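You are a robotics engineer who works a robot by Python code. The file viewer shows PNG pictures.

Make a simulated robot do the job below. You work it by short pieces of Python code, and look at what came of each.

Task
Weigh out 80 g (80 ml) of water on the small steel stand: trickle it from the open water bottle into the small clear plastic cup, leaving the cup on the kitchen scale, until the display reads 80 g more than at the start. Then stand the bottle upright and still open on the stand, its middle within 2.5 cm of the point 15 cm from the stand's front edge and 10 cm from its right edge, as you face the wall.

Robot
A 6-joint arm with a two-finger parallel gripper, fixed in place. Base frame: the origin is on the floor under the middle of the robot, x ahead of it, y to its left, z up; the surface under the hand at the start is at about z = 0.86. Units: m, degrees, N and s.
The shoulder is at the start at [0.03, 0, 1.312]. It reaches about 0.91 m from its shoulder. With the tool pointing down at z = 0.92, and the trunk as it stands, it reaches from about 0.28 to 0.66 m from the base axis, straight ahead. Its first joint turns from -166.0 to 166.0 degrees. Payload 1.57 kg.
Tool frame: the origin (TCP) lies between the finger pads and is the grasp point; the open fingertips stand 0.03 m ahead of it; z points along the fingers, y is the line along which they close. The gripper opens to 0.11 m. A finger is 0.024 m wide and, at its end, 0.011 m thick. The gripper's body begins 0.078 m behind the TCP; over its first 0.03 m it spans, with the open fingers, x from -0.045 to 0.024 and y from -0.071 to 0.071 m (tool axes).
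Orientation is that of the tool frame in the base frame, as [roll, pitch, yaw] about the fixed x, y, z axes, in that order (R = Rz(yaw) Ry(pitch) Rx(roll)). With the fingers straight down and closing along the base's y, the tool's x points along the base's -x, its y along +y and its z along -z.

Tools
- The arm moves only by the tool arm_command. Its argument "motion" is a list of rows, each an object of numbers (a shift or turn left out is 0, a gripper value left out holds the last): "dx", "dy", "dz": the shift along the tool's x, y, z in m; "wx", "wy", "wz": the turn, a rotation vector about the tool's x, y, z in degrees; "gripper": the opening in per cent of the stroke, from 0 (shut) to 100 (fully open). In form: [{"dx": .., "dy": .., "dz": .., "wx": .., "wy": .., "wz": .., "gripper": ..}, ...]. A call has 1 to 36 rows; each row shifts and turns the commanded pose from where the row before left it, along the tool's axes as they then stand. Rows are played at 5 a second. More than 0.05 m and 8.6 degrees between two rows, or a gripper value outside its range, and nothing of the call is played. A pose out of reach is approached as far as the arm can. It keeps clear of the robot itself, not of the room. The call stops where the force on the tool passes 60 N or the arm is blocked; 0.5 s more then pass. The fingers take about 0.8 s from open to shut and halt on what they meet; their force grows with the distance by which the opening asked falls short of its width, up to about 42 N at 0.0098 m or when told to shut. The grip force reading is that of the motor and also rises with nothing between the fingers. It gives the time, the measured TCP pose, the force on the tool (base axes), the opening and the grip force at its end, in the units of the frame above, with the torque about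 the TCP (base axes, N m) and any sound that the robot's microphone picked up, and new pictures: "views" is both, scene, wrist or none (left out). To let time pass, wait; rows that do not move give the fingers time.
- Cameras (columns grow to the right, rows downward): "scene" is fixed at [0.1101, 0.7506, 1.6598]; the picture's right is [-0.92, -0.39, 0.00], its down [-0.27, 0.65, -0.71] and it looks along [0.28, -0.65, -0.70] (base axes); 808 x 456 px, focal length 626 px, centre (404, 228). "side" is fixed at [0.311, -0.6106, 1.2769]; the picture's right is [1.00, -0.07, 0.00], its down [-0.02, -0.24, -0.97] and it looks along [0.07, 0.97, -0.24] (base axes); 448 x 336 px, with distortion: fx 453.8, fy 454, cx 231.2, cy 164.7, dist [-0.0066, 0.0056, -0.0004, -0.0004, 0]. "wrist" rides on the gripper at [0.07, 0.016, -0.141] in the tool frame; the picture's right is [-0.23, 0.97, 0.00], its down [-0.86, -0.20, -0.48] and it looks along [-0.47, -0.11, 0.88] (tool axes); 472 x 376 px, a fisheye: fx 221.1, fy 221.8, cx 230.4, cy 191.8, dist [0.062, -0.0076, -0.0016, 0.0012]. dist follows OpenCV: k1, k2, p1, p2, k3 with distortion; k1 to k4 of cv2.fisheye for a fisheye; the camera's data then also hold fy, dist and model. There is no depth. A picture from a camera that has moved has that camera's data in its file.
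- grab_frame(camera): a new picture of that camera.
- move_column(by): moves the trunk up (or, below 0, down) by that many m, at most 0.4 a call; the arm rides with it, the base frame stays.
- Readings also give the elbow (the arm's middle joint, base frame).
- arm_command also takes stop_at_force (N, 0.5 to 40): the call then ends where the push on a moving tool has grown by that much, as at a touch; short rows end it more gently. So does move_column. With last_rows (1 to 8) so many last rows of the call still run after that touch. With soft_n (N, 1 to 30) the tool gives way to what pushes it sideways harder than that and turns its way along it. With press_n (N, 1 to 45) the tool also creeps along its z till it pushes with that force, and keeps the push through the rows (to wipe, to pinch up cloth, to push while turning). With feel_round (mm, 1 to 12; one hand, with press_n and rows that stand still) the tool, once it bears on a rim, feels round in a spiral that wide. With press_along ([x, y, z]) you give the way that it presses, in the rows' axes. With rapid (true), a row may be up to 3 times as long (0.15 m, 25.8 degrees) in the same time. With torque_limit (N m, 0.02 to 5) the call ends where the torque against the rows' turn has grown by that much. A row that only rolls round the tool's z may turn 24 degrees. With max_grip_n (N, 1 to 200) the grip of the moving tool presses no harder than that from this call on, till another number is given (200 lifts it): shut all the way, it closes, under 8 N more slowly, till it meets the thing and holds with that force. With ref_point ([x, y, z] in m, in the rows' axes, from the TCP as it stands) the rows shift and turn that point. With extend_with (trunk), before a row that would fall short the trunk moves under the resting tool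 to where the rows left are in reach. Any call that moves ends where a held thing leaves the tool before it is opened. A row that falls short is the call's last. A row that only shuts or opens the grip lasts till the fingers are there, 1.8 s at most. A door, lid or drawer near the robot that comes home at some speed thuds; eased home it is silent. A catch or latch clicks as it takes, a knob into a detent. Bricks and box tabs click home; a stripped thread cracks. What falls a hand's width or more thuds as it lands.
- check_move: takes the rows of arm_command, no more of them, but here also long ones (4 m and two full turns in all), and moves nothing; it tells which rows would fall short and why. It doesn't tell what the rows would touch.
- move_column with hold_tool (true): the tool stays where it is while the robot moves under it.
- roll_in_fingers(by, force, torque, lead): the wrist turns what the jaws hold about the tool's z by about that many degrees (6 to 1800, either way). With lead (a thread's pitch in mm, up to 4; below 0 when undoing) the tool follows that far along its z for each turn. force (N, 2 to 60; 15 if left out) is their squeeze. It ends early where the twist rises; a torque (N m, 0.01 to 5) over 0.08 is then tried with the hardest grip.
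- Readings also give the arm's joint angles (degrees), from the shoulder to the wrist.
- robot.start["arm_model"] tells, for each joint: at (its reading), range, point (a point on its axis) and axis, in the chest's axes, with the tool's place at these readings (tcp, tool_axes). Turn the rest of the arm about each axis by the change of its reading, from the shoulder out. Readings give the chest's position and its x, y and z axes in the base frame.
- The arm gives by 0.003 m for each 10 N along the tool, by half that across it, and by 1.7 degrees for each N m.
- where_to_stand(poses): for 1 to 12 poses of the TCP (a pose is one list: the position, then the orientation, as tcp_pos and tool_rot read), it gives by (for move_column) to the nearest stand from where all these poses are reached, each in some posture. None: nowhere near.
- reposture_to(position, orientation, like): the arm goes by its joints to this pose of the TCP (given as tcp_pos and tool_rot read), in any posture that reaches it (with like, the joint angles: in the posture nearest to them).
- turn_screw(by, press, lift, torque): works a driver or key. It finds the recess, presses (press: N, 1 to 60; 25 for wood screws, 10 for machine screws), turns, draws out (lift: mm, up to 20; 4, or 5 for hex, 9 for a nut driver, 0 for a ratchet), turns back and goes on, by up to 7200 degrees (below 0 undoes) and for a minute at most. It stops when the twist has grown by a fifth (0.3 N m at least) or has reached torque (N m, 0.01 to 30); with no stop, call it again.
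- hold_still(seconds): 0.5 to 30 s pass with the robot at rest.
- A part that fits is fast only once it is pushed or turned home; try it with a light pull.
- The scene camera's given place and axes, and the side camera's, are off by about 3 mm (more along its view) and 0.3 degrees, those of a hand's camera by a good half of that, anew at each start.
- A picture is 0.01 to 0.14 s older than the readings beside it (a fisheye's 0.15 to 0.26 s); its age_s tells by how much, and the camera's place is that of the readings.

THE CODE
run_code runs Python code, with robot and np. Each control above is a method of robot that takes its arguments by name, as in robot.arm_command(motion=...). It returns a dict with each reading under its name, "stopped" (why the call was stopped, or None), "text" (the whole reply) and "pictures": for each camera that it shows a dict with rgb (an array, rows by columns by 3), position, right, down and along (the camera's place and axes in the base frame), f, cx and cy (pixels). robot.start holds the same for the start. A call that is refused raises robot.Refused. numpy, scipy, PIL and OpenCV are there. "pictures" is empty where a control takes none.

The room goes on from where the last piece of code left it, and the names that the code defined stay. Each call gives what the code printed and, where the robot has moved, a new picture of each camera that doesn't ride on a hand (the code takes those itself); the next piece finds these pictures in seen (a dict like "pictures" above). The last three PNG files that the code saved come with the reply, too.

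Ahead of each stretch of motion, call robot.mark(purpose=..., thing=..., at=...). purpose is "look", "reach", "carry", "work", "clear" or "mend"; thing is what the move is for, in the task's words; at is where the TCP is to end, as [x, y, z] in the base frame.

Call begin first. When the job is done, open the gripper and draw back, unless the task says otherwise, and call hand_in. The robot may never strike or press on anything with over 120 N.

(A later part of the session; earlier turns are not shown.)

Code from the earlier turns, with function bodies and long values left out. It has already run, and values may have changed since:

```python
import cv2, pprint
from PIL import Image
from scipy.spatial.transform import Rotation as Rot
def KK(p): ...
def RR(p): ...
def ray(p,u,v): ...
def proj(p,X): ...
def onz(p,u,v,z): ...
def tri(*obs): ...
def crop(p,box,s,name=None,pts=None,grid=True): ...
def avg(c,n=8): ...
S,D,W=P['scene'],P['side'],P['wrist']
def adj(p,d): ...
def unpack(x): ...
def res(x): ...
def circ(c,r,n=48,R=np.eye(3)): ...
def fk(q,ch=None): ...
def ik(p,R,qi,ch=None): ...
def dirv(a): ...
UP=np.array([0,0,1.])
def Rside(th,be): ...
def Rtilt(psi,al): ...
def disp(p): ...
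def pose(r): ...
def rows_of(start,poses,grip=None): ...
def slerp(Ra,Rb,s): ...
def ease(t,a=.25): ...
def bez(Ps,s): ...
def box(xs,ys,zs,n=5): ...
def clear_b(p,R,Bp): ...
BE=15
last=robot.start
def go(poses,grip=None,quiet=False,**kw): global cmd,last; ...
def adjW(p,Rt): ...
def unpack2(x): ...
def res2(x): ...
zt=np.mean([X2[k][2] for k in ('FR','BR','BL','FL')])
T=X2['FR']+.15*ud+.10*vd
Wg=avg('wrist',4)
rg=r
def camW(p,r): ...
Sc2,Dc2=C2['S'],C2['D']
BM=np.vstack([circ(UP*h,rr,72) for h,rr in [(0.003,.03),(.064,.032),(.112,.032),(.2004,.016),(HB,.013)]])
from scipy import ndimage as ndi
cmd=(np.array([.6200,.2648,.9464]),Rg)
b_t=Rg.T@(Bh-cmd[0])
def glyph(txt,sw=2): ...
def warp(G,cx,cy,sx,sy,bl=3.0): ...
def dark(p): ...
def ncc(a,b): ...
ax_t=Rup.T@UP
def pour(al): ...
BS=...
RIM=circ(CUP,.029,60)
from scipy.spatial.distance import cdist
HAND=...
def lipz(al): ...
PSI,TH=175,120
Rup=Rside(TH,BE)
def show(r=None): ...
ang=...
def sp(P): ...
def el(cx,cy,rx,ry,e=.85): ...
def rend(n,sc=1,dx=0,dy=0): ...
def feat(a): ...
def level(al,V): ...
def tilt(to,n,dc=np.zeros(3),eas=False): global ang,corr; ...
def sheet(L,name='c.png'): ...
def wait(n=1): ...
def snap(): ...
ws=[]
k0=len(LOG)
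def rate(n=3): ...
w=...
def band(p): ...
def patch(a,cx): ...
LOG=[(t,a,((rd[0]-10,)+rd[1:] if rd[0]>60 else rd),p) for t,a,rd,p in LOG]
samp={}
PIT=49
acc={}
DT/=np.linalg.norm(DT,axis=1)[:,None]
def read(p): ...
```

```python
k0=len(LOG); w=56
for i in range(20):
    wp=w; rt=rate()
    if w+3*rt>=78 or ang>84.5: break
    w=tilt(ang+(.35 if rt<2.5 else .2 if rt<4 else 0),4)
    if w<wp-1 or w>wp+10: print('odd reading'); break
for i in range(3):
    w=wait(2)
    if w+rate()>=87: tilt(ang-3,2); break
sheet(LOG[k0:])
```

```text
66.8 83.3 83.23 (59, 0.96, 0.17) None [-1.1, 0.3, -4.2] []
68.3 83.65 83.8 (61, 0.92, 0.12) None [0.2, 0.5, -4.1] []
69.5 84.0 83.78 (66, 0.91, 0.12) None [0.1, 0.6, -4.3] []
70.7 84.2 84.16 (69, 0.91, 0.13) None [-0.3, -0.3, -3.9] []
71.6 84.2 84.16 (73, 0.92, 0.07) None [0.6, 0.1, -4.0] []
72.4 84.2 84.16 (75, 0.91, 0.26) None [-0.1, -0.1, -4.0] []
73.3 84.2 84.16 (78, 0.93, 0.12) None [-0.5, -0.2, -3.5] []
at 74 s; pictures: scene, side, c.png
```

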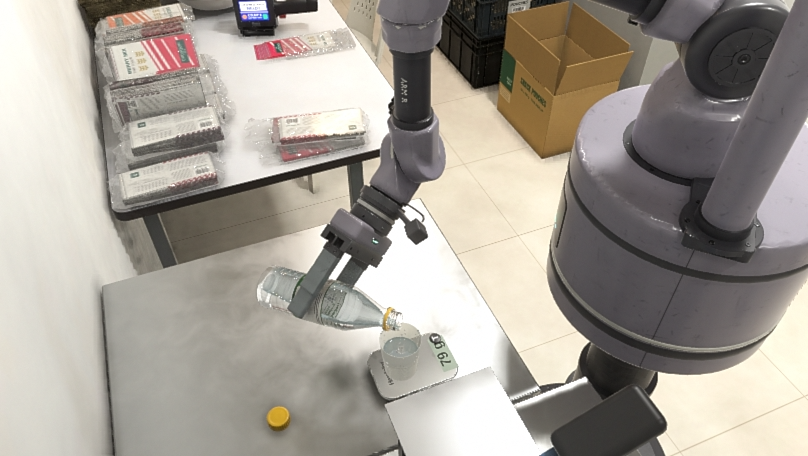

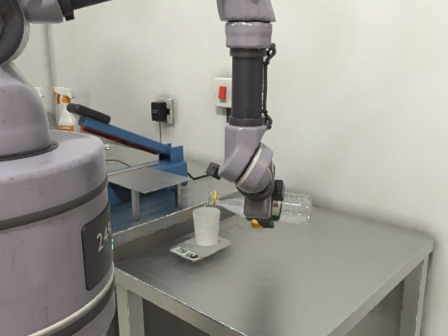

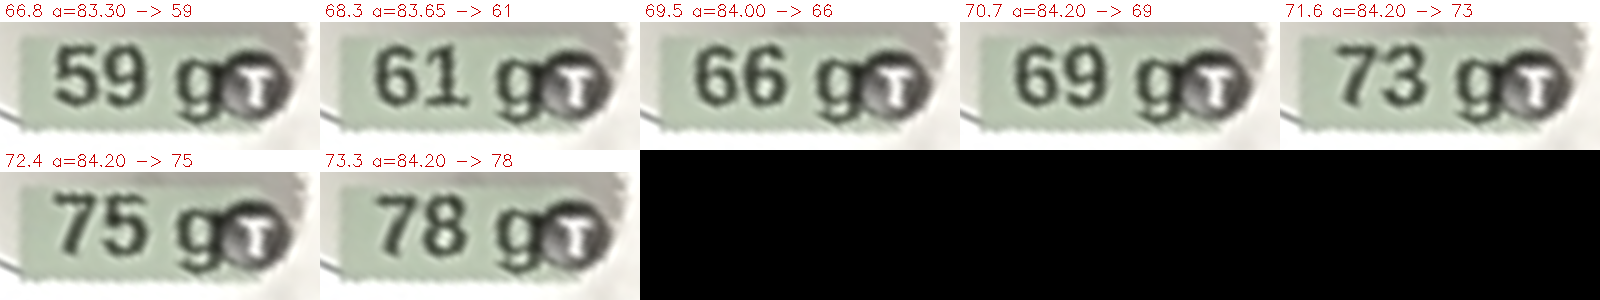

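```python
k0=len(LOG); DT[3]=DT[3]+patch(band(LOG[-3][3]),100.5+PIT/2); DT[3]/=np.linalg.norm(DT[3])
w=wait(1); tstep=0
for i in range(40):
    rt=rate(4)
    if w>=88 or w+.8*rt>=87.8 or w<78: break
    if w+2.5*rt<87.5 and LOG[-1][0]-tstep>2 and ang<84.9:
        w=tilt(ang+(.15 if w<84 else .08),2); tstep=LOG[-1][0]
    else: w=wait(1)
w=tilt(ang-4,3); w=wait(3)
sheet(LOG[k0:]); snap()
```

```text
77.1 84.2 84.16 (83, 0.96, 0.12) None [0.7, -0.3, -4.0] []
77.8 84.2 84.16 (83, 0.96, 0.12) None [0.4, 0.1, -3.0] []
78.6 84.35 84.16 (83, 0.96, 0.12) None [0.0, 0.2, -4.5] []
79.3 84.35 84.16 (82, 0.96, 0.12) None [-1.1, -0.1, -4.2] []
79.9 84.35 84.16 (82, 0.96, 0.12) None [0.1, 0.3, -4.1] []
80.2 84.35 84.16 (82, 0.96, 0.12) None [0.5, 0.4, -3.4] []
80.5 84.35 84.16 (82, 0.96, 0.12) None [-0.1, -0.2, -2.6] []
80.8 84.35 84.16 (82, 0.96, 0.12) None [-0.2, 0.4, -3.3] []
81.7 84.5 84.62 (82, 0.96, 0.12) None [-0.1, 0.7, -4.6] []
82.3 84.5 84.45 (84, 0.95, 0.12) None [-0.7, 0.6, -2.1] []
83.0 84.5 84.45 (85, 0.96, 0.12) None [-0.7, -0.3, -3.4] []
83.6 84.5 84.45 (85, 0.96, 0.12) None [-0.2, -0.1, -3.0] []
84.3 84.5 84.45 (86, 0.95, 0.12) None [-0.6, 0.3, -3.6] []
84.9 84.5 84.45 (86, 0.95, 0.11) None [0.6, -0.5, -4.8] []
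85.9 84.58 84.6 (87, 0.96, 0.12) None [1.0, -0.6, -3.3] []
86.7 84.58 84.43 (87, 0.96, 0.12) None [0.2, -0.2, -3.5] []
87.4 84.58 84.43 (87, 0.96, 0.12) None [-0.2, -0.8, -4.0] []
87.7 84.58 84.43 (87, 0.96, 0.12) None [-0.1, -0.1, -3.6] []
88.0 84.58 84.43 (87, 0.96, 0.12) None [-0.2, 0.6, -3.9] []
88.5 84.66 84.43 (87, 0.96, 0.12) None [0.0, -0.7, -2.9] []
88.8 84.66 84.43 (87, 0.96, 0.12) None [0.2, 0.2, -3.4] []
89.1 84.66 84.43 (87, 0.96, 0.12) None [-0.4, 0.1, -4.0] []
89.4 84.66 84.53 (87, 0.96, 0.12) None [-0.5, -0.6, -3.6] []
89.7 84.66 84.53 (87, 0.96, 0.12) None [0.4, 0.0, -3.5] []
90.0 84.66 84.53 (87, 0.96, 0.12) None [0.6, -0.4, -3.8] []
90.3 84.66 84.31 (87, 0.96, 0.12) None [-0.4, 0.1, -2.6] []
90.6 84.66 84.31 (87, 0.96, 0.12) None [0.2, 0.1, -3.6] []
91.1 84.74 84.31 (87, 0.96, 0.12) None [-0.1, 0.8, -3.8] []
91.4 84.74 84.31 (87, 0.96, 0.12) None [-0.6, -0.3, -3.6] []
91.7 84.74 84.31 (87, 0.96, 0.12) None [-0.2, 0.0, -2.8] []
92.0 84.74 84.31 (87, 0.96, 0.12) None [1.3, -0.3, -3.4] []
92.3 84.74 84.31 (87, 0.96, 0.12) None [0.8, -0.2, -4.4] []
92.6 84.74 84.31 (87, 0.96, 0.12) None [-0.7, -0.1, -2.8] []
92.9 84.74 84.31 (87, 0.96, 0.12) None [0.2, -0.4, -2.0] []
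93.2 84.74 84.31 (87, 0.96, 0.12) None [0.3, 0.3, -2.9] []
94.1 84.82 84.98 (87, 0.96, 0.12) None [-0.5, -0.8, -4.1] []
94.7 84.82 84.98 (87, 0.96, 0.12) None [-0.3, -0.4, -3.8] []
95.4 84.82 84.98 (88, 0.95, 0.12) None [-0.2, 0.2, -3.1] []
96.8 80.82 80.88 (88, 0.95, 0.12) None [0.1, 0.4, -3.5] []
97.9 80.82 80.98 (88, 0.95, 0.12) None [-0.7, -0.9, -3.7] []
(88, 0.95, 0.12)
at 98 s; pictures: scene, side, c.png, a.png, b.png
```

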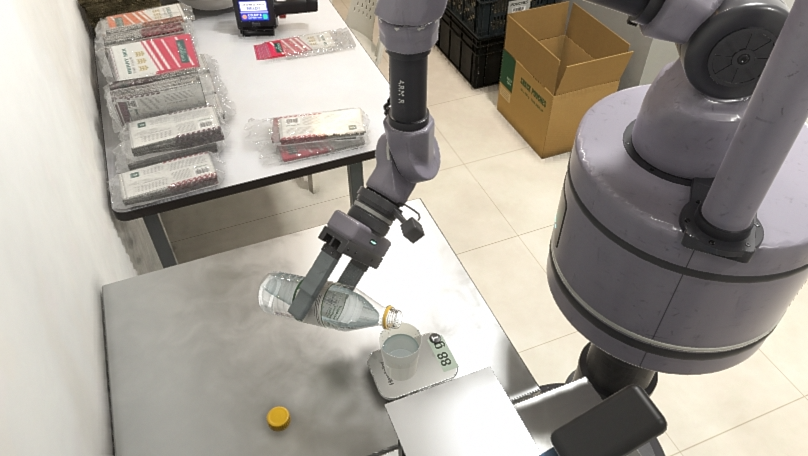

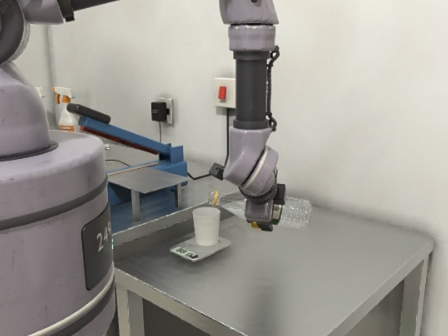

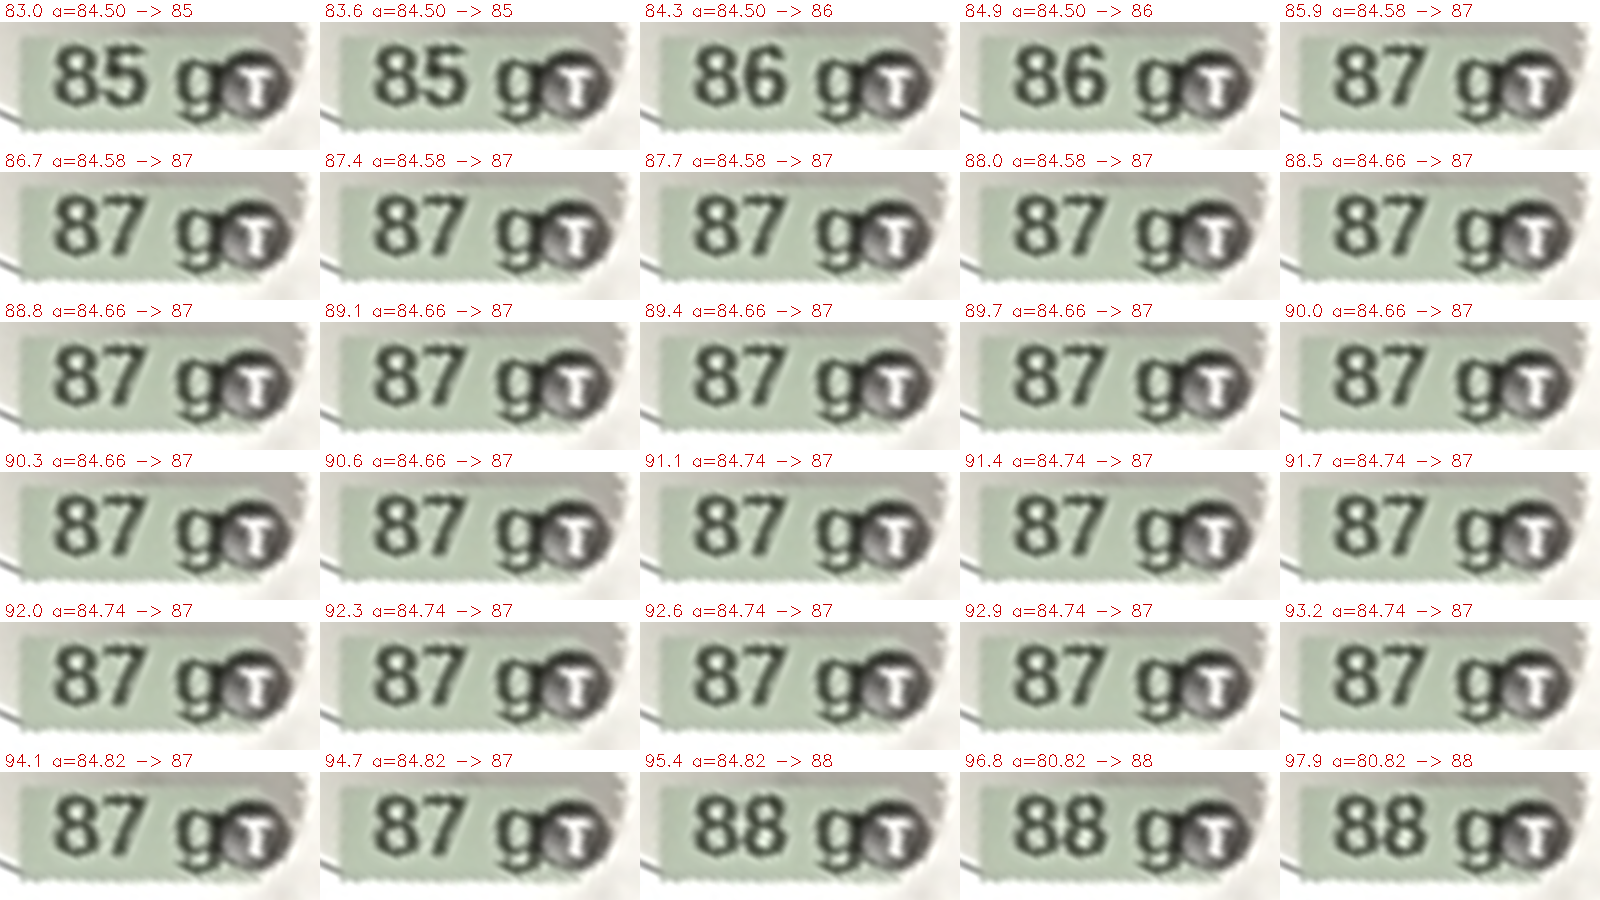

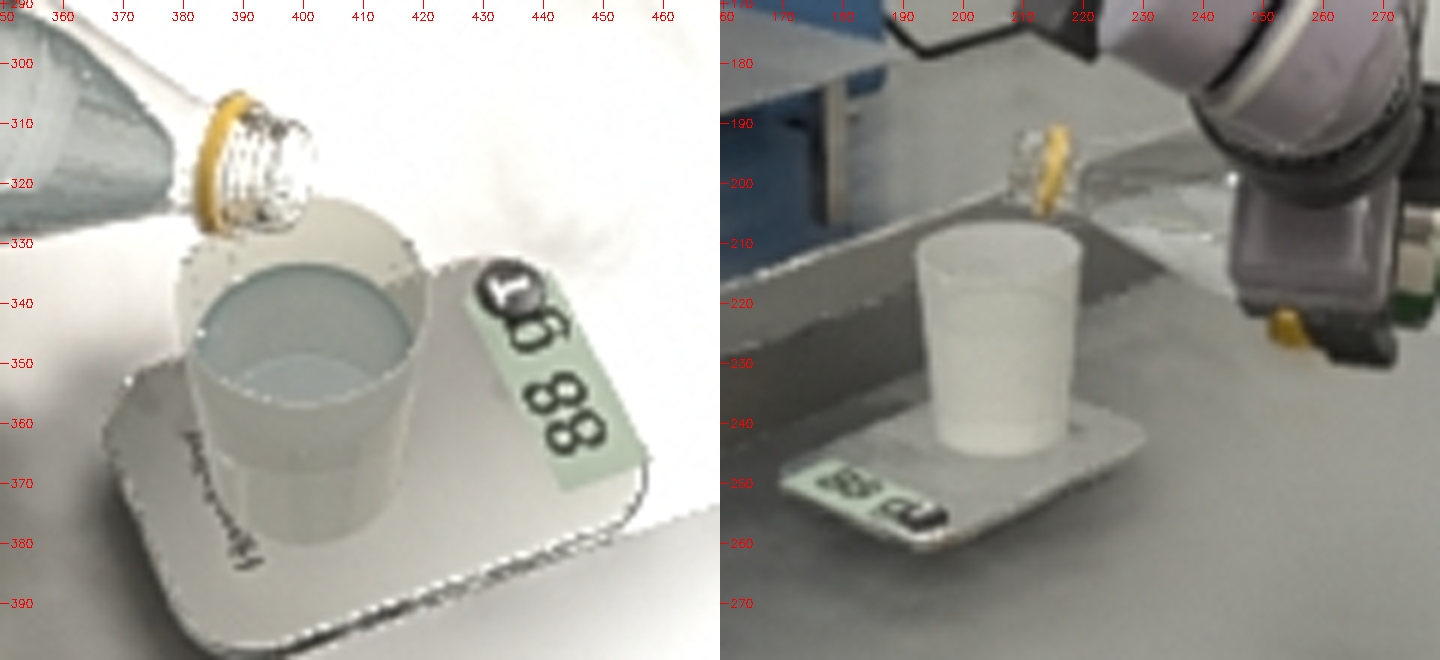

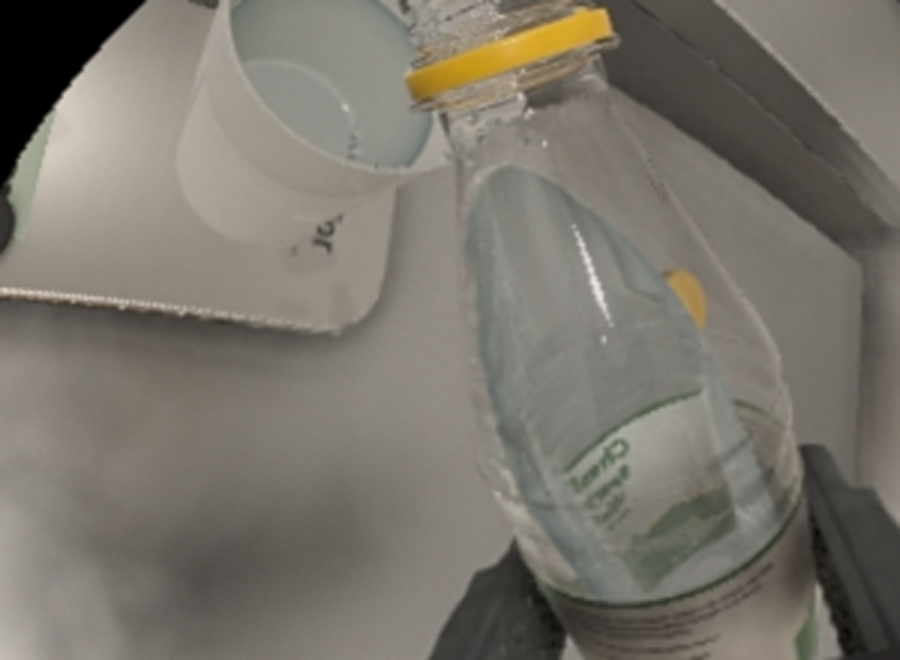

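```python
THF=85; Rf=Rside(THF,BE); pf=T-Rf@b_t; print(pf)
pa=cmd[0]; pe=pf+UP*.007; n=26; back=[]
for i in range(1,n+1):
    t=i/n; s=ease(t,.3); al=ang*(1-ease(t/.8,.25)); th=TH+(THF-TH)*ease((t-.15)/.75,.35)
    back.append((bez([pa,pa+[.012,0,.045],pe+[0,.02,.05],pe],s),Rtilt(PSI,al)@Rside(th,BE)))
q=np.array(last['joint angles']); mins=[]
for p,R in back:
    q,e=ik(p,R,q); Q=BS@R.T+p; mins.append([Q[:,2].min()-zt,(HAND@R.T+p)[:,2].min()-zt,cdist(Q,RIM).min(),e,np.hypot(*fk(q)[2][5][:2])])
mins=np.array(mins); print(mins.round(3).T)
ck=robot.check_move(motion=rows_of(cmd,back+[(pf,Rf),(pf-Rf[:,2]*.1+UP*.04,Rf)]))['text']; print(ck)
if 'every row is in reach' in ck and mins[:,0].min()>.005 and mins[:,2].min()>.007:
    robot.mark(purpose='carry',thing='water bottle',at=pf.tolist())
    r=go(back)
    s=avg('scene',3); d=avg('side',3); wv=avg('wrist',2); print(read(s))
    Q=(BM[::3]@Rup+b_t)@cmd[1].T+cmd[0]
    Image.fromarray(np.hstack([crop(s,(280,130,420,290),6,pts=proj(Sc2,Q)),crop(d,(220,150,360,310),6,pts=proj(Dc2,Q))])).save('a.png')
    Image.fromarray(np.hstack([Wg['rgb'],wv['rgb']])).resize((1888,752),Image.LANCZOS).save('b.png')
```

```text
[0.4652 0.1019 0.9464]
[[0.051 0.05  0.049 0.048 0.046 0.044 0.043 0.042 0.042 0.041 0.041 0.04
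  0.039 0.038 0.037 0.035 0.034 0.031 0.027 0.023 0.019 0.015 0.012 0.009
  0.008 0.007]
 [0.037 0.039 0.041 0.043 0.047 0.052 0.057 0.063 0.068 0.074 0.079 0.083
  0.087 0.091 0.092 0.093 0.093 0.092 0.09  0.086 0.082 0.078 0.075 0.072
  0.071 0.07 ]
 [0.009 0.013 0.019 0.026 0.036 0.046 0.055 0.065 0.074 0.085 0.096 0.107
  0.117 0.127 0.136 0.145 0.153 0.161 0.168 0.173 0.178 0.181 0.182 0.184
  0.184 0.184]
 [0.    0.    0.    0.    0.    0.    0.    0.    0.    0.    0.    0.
  0.    0.    0.    0.    0.    0.    0.    0.    0.    0.    0.    0.
  0.    0.   ]
 [0.398 0.402 0.408 0.417 0.429 0.441 0.451 0.461 0.468 0.474 0.477 0.479
  0.48  0.48  0.48  0.479 0.476 0.474 0.471 0.469 0.466 0.464 0.463 0.464
  0.464 0.464]]
every row is in reach
clock: 103.5
tcp_pos: [0.4629, 0.1024, 0.9551]
tool_rot: [179.9, -75.0, 84.9]
ft_force: [-0.5, -1.0, -3.3]
wrist_torque: [-0.02, -0.01, -0.01]
gripper_width: 0.0622
finger_force: 12.4
joint angles: [17.7, 81.7, 0.0, 89.2, 47.9, 92.1, -18.3]
elbow: [0.3601, -0.1054, 1.3251]
joints allow a turn about the tool's z of: [190.0, -150.0]
trunk travel left (down, up): [-0.305, 0.285]
chest position: [0.0004, 0.0011, 1.3122]
chest axes: [[1.0, 0.0, -0.0002], [0.0, 1.0, 0.0], [0.0002, 0.0, 1.0]]
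err [-0.0023  0.0005  0.0017] [-0.0023 -0.0258 -0.1966]
(88, 0.95, 0.12)
at 104 s; pictures: scene, side, a.png, b.png
```

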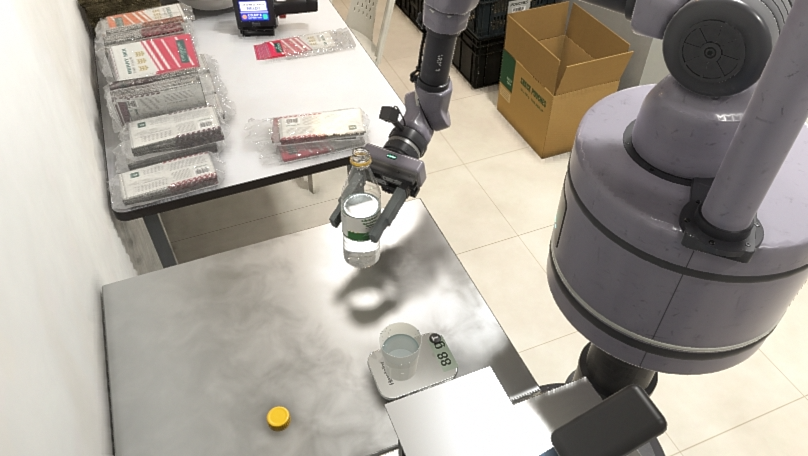

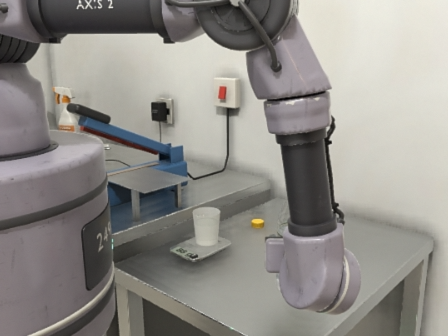

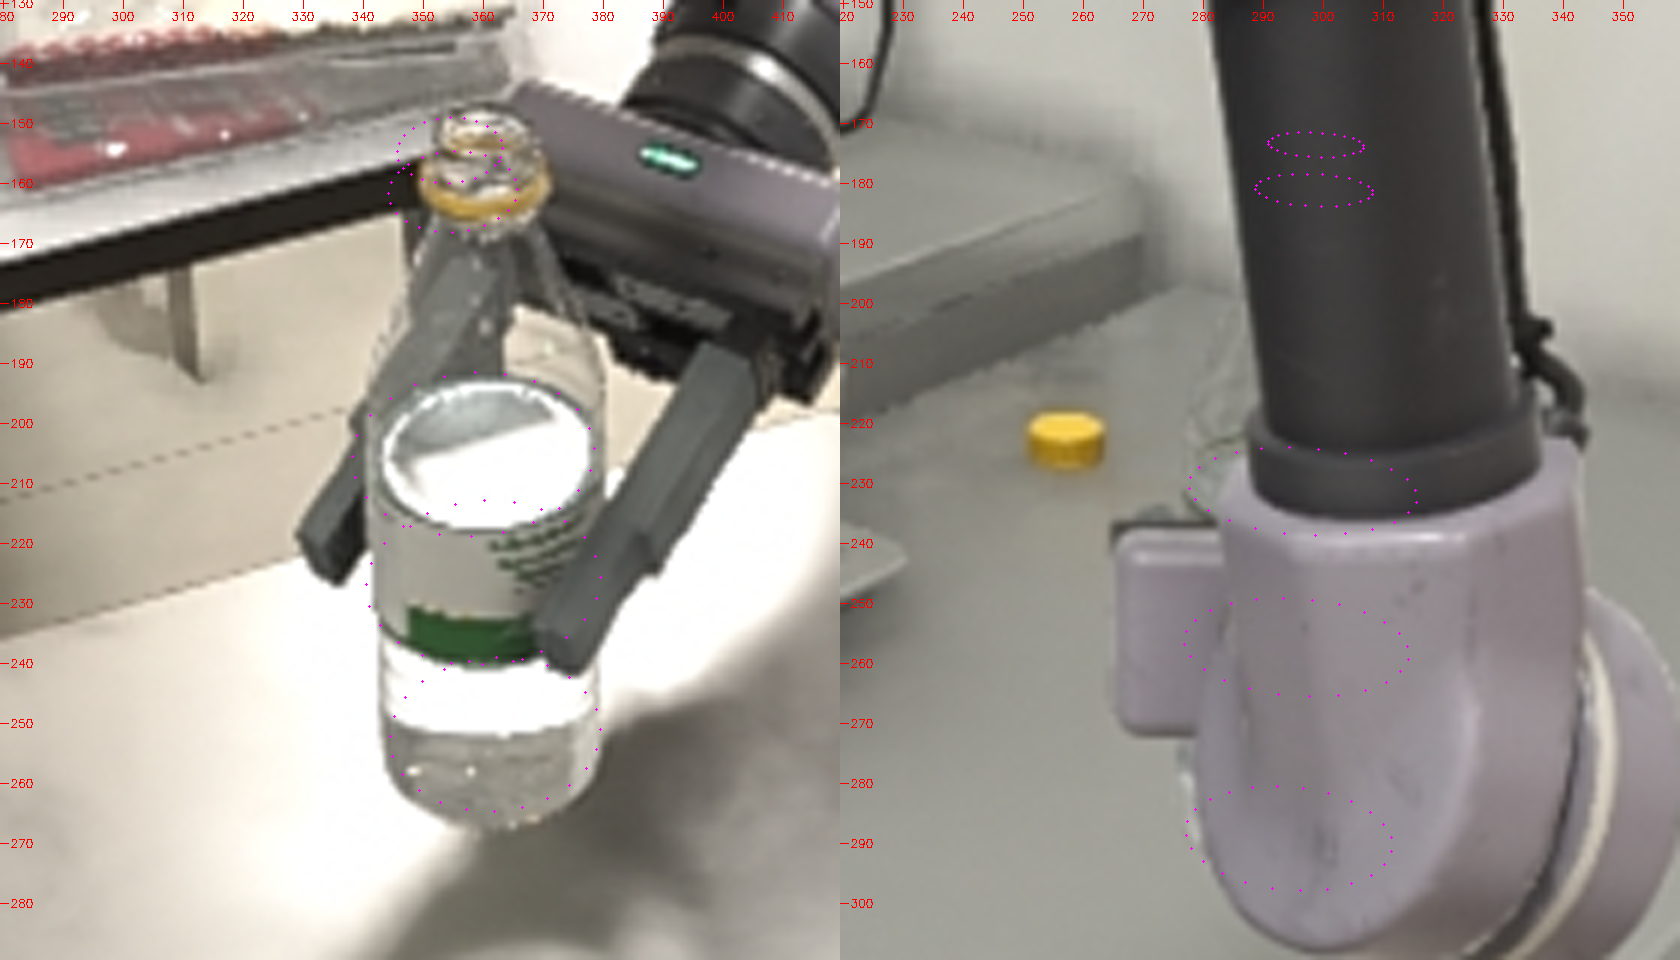

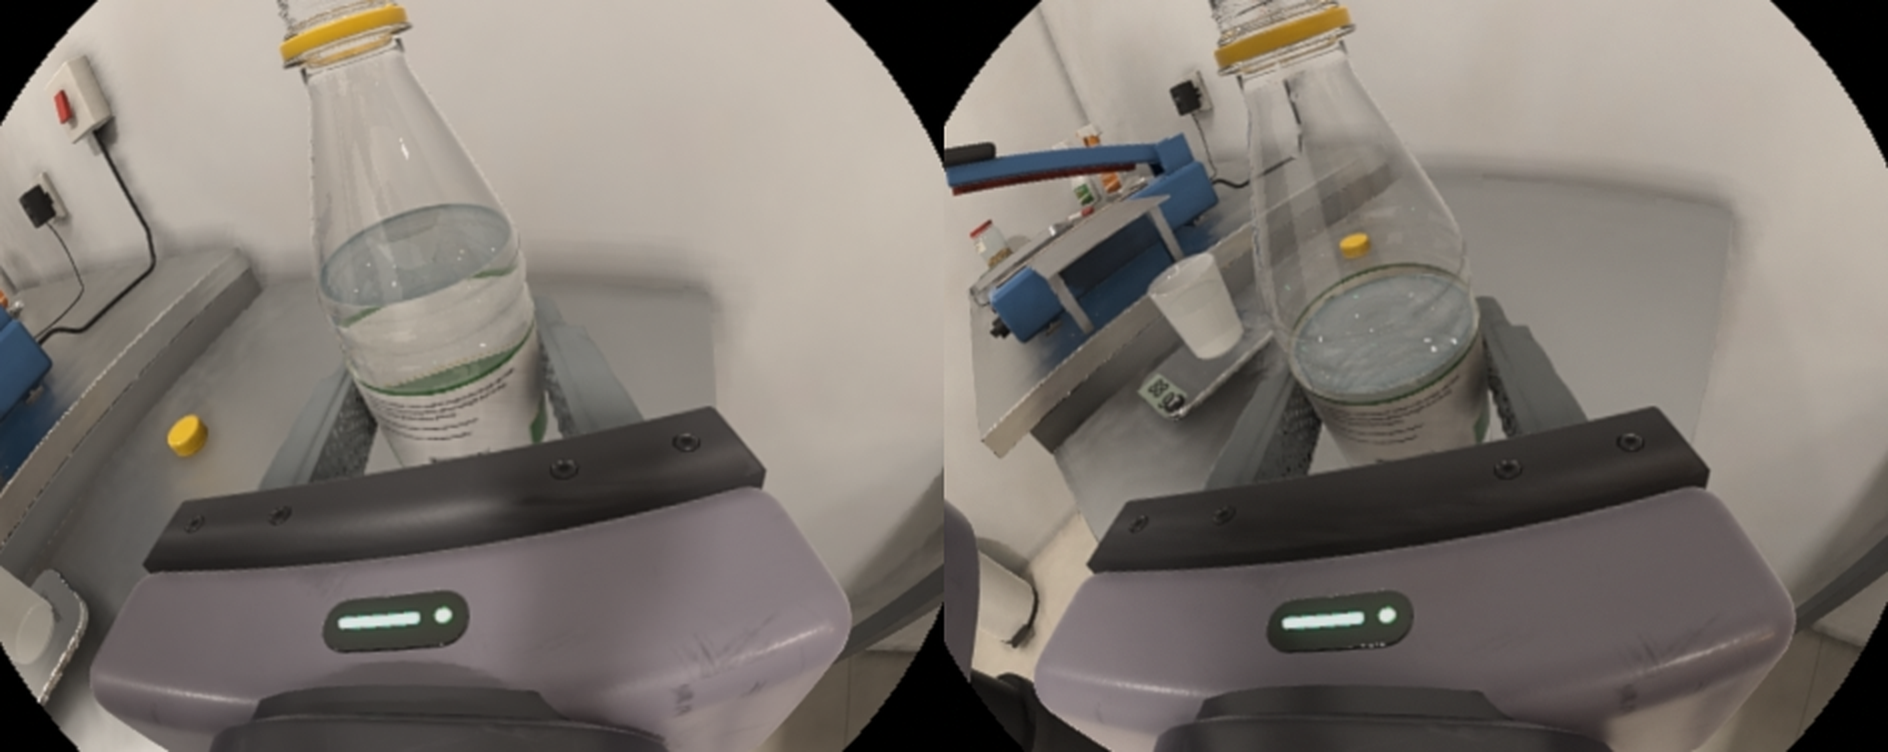

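```python
def ringpx(p):
    hsv=cv2.cvtColor(p['rgb'],cv2.COLOR_RGB2HSV); m=(hsv[...,0]>12)&(hsv[...,0]<30)&(hsv[...,1]>165)&(hsv[...,2]>70); m[45:]=0; m[:,:110]=0; m[:,240:]=0
    l,n=ndi.label(m); k=np.argmax(np.bincount(l.ravel())[1:])+1; y,x=np.nonzero(l==k); Pp=np.c_[x,y].astype(float); c=Pp.mean(0); u,s_,vt=np.linalg.svd(Pp-c,full_matrices=False); t=(Pp-c)@vt[0]
    return c,c+vt[0]*t.min(),c+vt[0]*t.max()
out=[]
for p,r_ in((Wg,rg),(wv,last)):
    cw=camW(p,r_); c,e1,e2_=ringpx(p); o,d1=ray(cw,*e1); _,d2=ray(cw,*e2_); _,dc_=ray(cw,*c)
    dist=.0152/np.sin(np.arccos(d1@d2)/2); pp,Rr=pose(r_); out.append(Rr.T@(o+dc_*dist-pp)); print(c,dist,out[-1])
print('shift in base',cmd[1]@(out[1]-out[0]))
Xr,e=tri((Sc2,360.3,159.7),(camW(wv,last),*ringpx(wv)[0])); print(Xr,e,'model',pose(last)[0]+pose(last)[1]@(b_t+ax_t*.2004), cmd[0]+cmd[1]@(b_t+ax_t*.2004))
zb=zt+.007
print('ring',onz(Sc2,360.3,159.7,zb+.2004),'label top',onz(Sc2,360.7,204.7,zb+.112),'bottom front',proj(Sc2,circ(np.r_[T[:2],zb+.003],.03))[:,1].max())
```

```text
[170.3522  14.6076] 0.12840895082114642 [ 0.1119 -0.0014 -0.0212]
[168.6576  17.7354] 0.1216401011249806 [ 0.1084 -0.0022 -0.029 ]
shift in base [-0.0015 -0.0084 -0.0013]
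[0.4612 0.0934 1.0666] [0.0003, 0.0003] model [0.4636 0.1015 1.069 ] [0.466  0.101  1.0673]
ring [0.4604 0.0944 1.0673] label top [0.4628 0.0991 0.9789] bottom front 264.7222524655022
at 104 s; pictures: none, as the robot has not moved
```

```python
axv=np.array([-.002,-.0068,.114]); axv/=np.linalg.norm(axv); Rc=Rot.from_rotvec(np.cross(axv,UP)).as_matrix(); Rf2=Rc@Rf
pa=cmd[0]; down=[(pa+np.array([.0015,0,-.004])*i/3,slerp(Rf,Rf2,i/3)) for i in (1,2,3)]
down+=[(down[2][0]-UP*.001*i,Rf2) for i in range(1,8)]
robot.mark(purpose='carry',thing='water bottle',at=pf.tolist())
r=go(down,stop_at_force=4)
r=robot.hold_still(seconds=.5); last=r; print(r['text'])
s=avg('scene',3); crop(s,(280,130,420,290),6,'a.png',pts=proj(Sc2,BM[::3]+T))
```

```text
clock: 105.5
tcp_pos: [0.4634, 0.1026, 0.9486]
tool_rot: [-177.7, -71.7, 82.5]
ft_force: [0.1, 0.6, -3.4]
wrist_torque: [-0.02, -0.03, 0.01]
gripper_width: 0.0622
finger_force: 12.4
joint angles: [17.0, 80.6, 0.0, 89.9, 49.4, 87.9, -15.3]
elbow: [0.3611, -0.1012, 1.3306]
joints allow a turn about the tool's z of: [180.0, -150.0]
trunk travel left (down, up): [-0.305, 0.285]
chest position: [0.0002, 0.0011, 1.3122]
chest axes: [[1.0, 0.0, -0.0001], [0.0, 1.0, 0.0], [0.0001, 0.0, 1.0]]
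stopped in row 8: the force on the tool changed by as much as was asked; the commanded pose now lies on the row's line, as far along as the tool got
err [-0.0033  0.0007  0.0062] [ 0.2005  0.0023 -0.2973]
clock: 106.1
tcp_pos: [0.4635, 0.1026, 0.9486]
tool_rot: [-177.8, -71.5, 82.5]
ft_force: [0.5, 0.5, -2.9]
mean force: [-0.12, 0.09, -2.99]
wrist_torque: [0.0, -0.02, 0.03]
gripper_width: 0.0622
finger_force: 12.3
joint angles: [17.0, 80.6, 0.0, 89.9, 49.4, 87.9, -15.3]
elbow: [0.3611, -0.1012, 1.3306]
trunk travel left (down, up): [-0.305, 0.285]
chest position: [0.0004, 0.0012, 1.3122]
chest axes: [[1.0, 0.0, -0.0002], [0.0, 1.0, 0.0], [0.0002, 0.0, 1.0]]
at 106 s; pictures: scene, side, a.png
```

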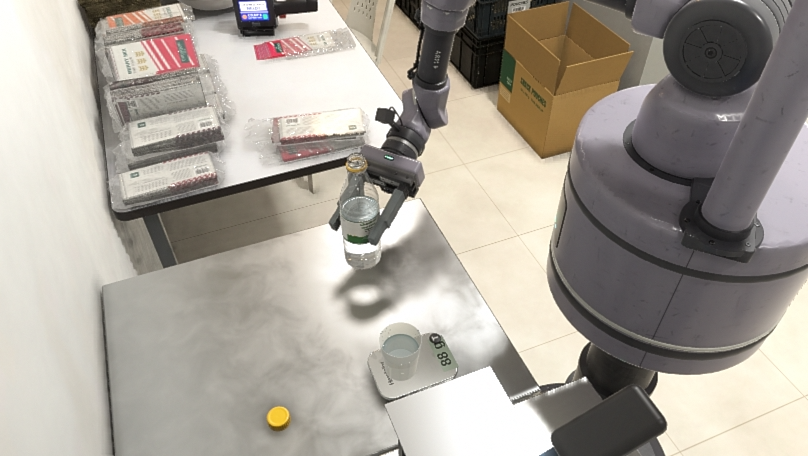

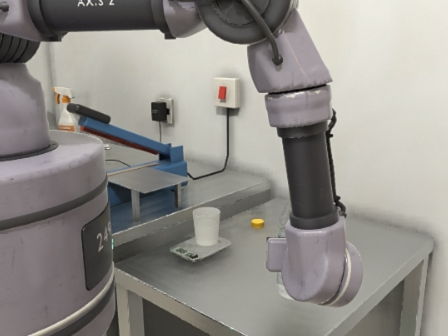

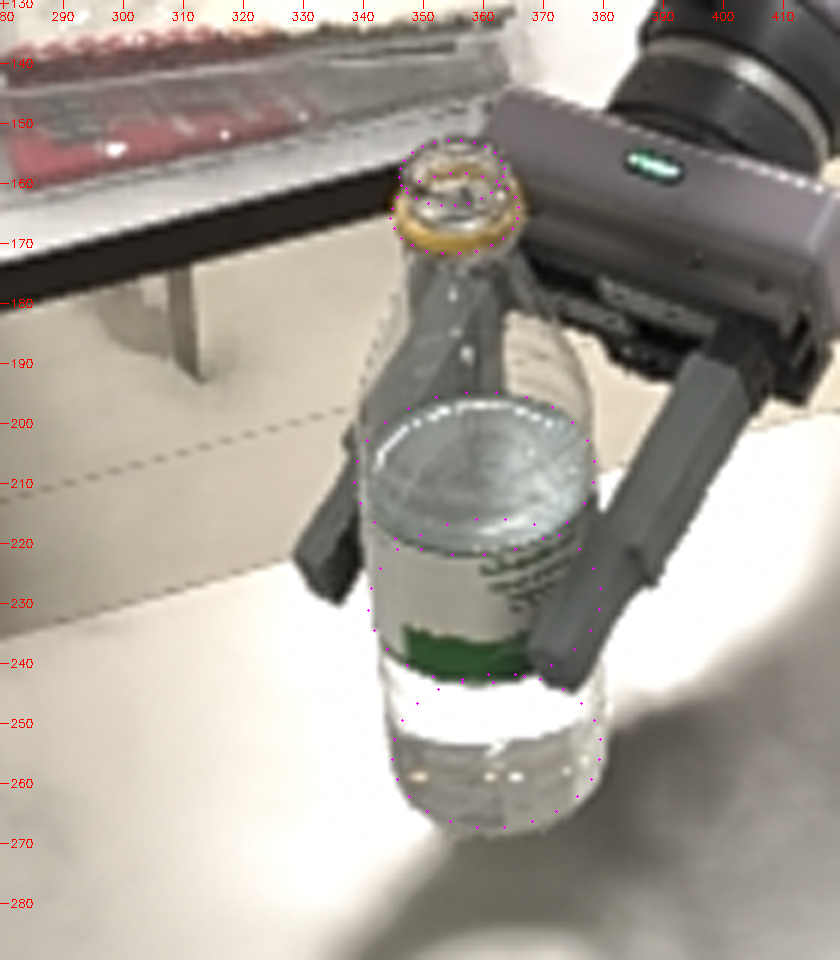

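```python
pa,Ra=cmd
r=go([(pa-UP*.0012,Ra)]*3)
fz=r.get('mean force',r['ft_force'])[2]
if fz>-2:
    pa=cmd[0]; pe=pa-Ra[:,2]*.115+UP*.03; n=9
    ret=[(pa,Ra)]*4+[(bez([pa,pa-Ra[:,2]*.075,pe],ease(i/n,.35)),Ra) for i in range(1,n+1)]
    ck=robot.check_move(motion=rows_of(cmd,ret))['text']; print(ck)
    robot.mark(purpose='clear',thing='water bottle',at=pe.tolist())
    r=go(ret[:1],grip=[100],quiet=True); print(r['gripper_width'])
    if r['gripper_width']>.09: r=go(ret[4:])
s=avg('scene',4); d=avg('side',4); wv=avg('wrist',2); print(read(s))
Image.fromarray(np.hstack([crop(s,(280,130,420,290),6,pts=proj(Sc2,BM[::3]+T)),crop(d,(220,150,360,310),6,pts=proj(Dc2,BM[::3]+T))])).save('a.png')
crop(wv,(0,0,472,376),3,'b.png',pts=proj(camW(wv,last),BM+T),grid=False)
Image.fromarray(np.hstack([crop(S,(320,290,470,420),6),crop(s,(320,290,470,420),6)])).save('c.png')
```

```text
clock: 106.7
tcp_pos: [0.4636, 0.1028, 0.9482]
tool_rot: [-177.7, -71.7, 82.5]
ft_force: [0.4, 0.3, -2.2]
mean force: [-0.09, 0.47, -2.4]
wrist_torque: [-0.04, 0.02, 0.01]
gripper_width: 0.0622
finger_force: 12.0
joint angles: [17.0, 80.7, 0.0, 89.8, 49.4, 87.9, -15.3]
elbow: [0.3611, -0.1012, 1.3306]
joints allow a turn about the tool's z of: [180.0, -150.0]
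trunk travel left (down, up): [-0.305, 0.285]
chest position: [0.0002, 0.0012, 1.3122]
chest axes: [[1.0, 0.0, -0.0001], [0.0, 1.0, 0.0], [0.0001, 0.0, 1.0]]
err [0.0002 0.0002 0.0008] [0. 0. 0.]
(88, 0.95, 0.12)
at 107 s; pictures: scene, side, a.png, b.png, c.png
```

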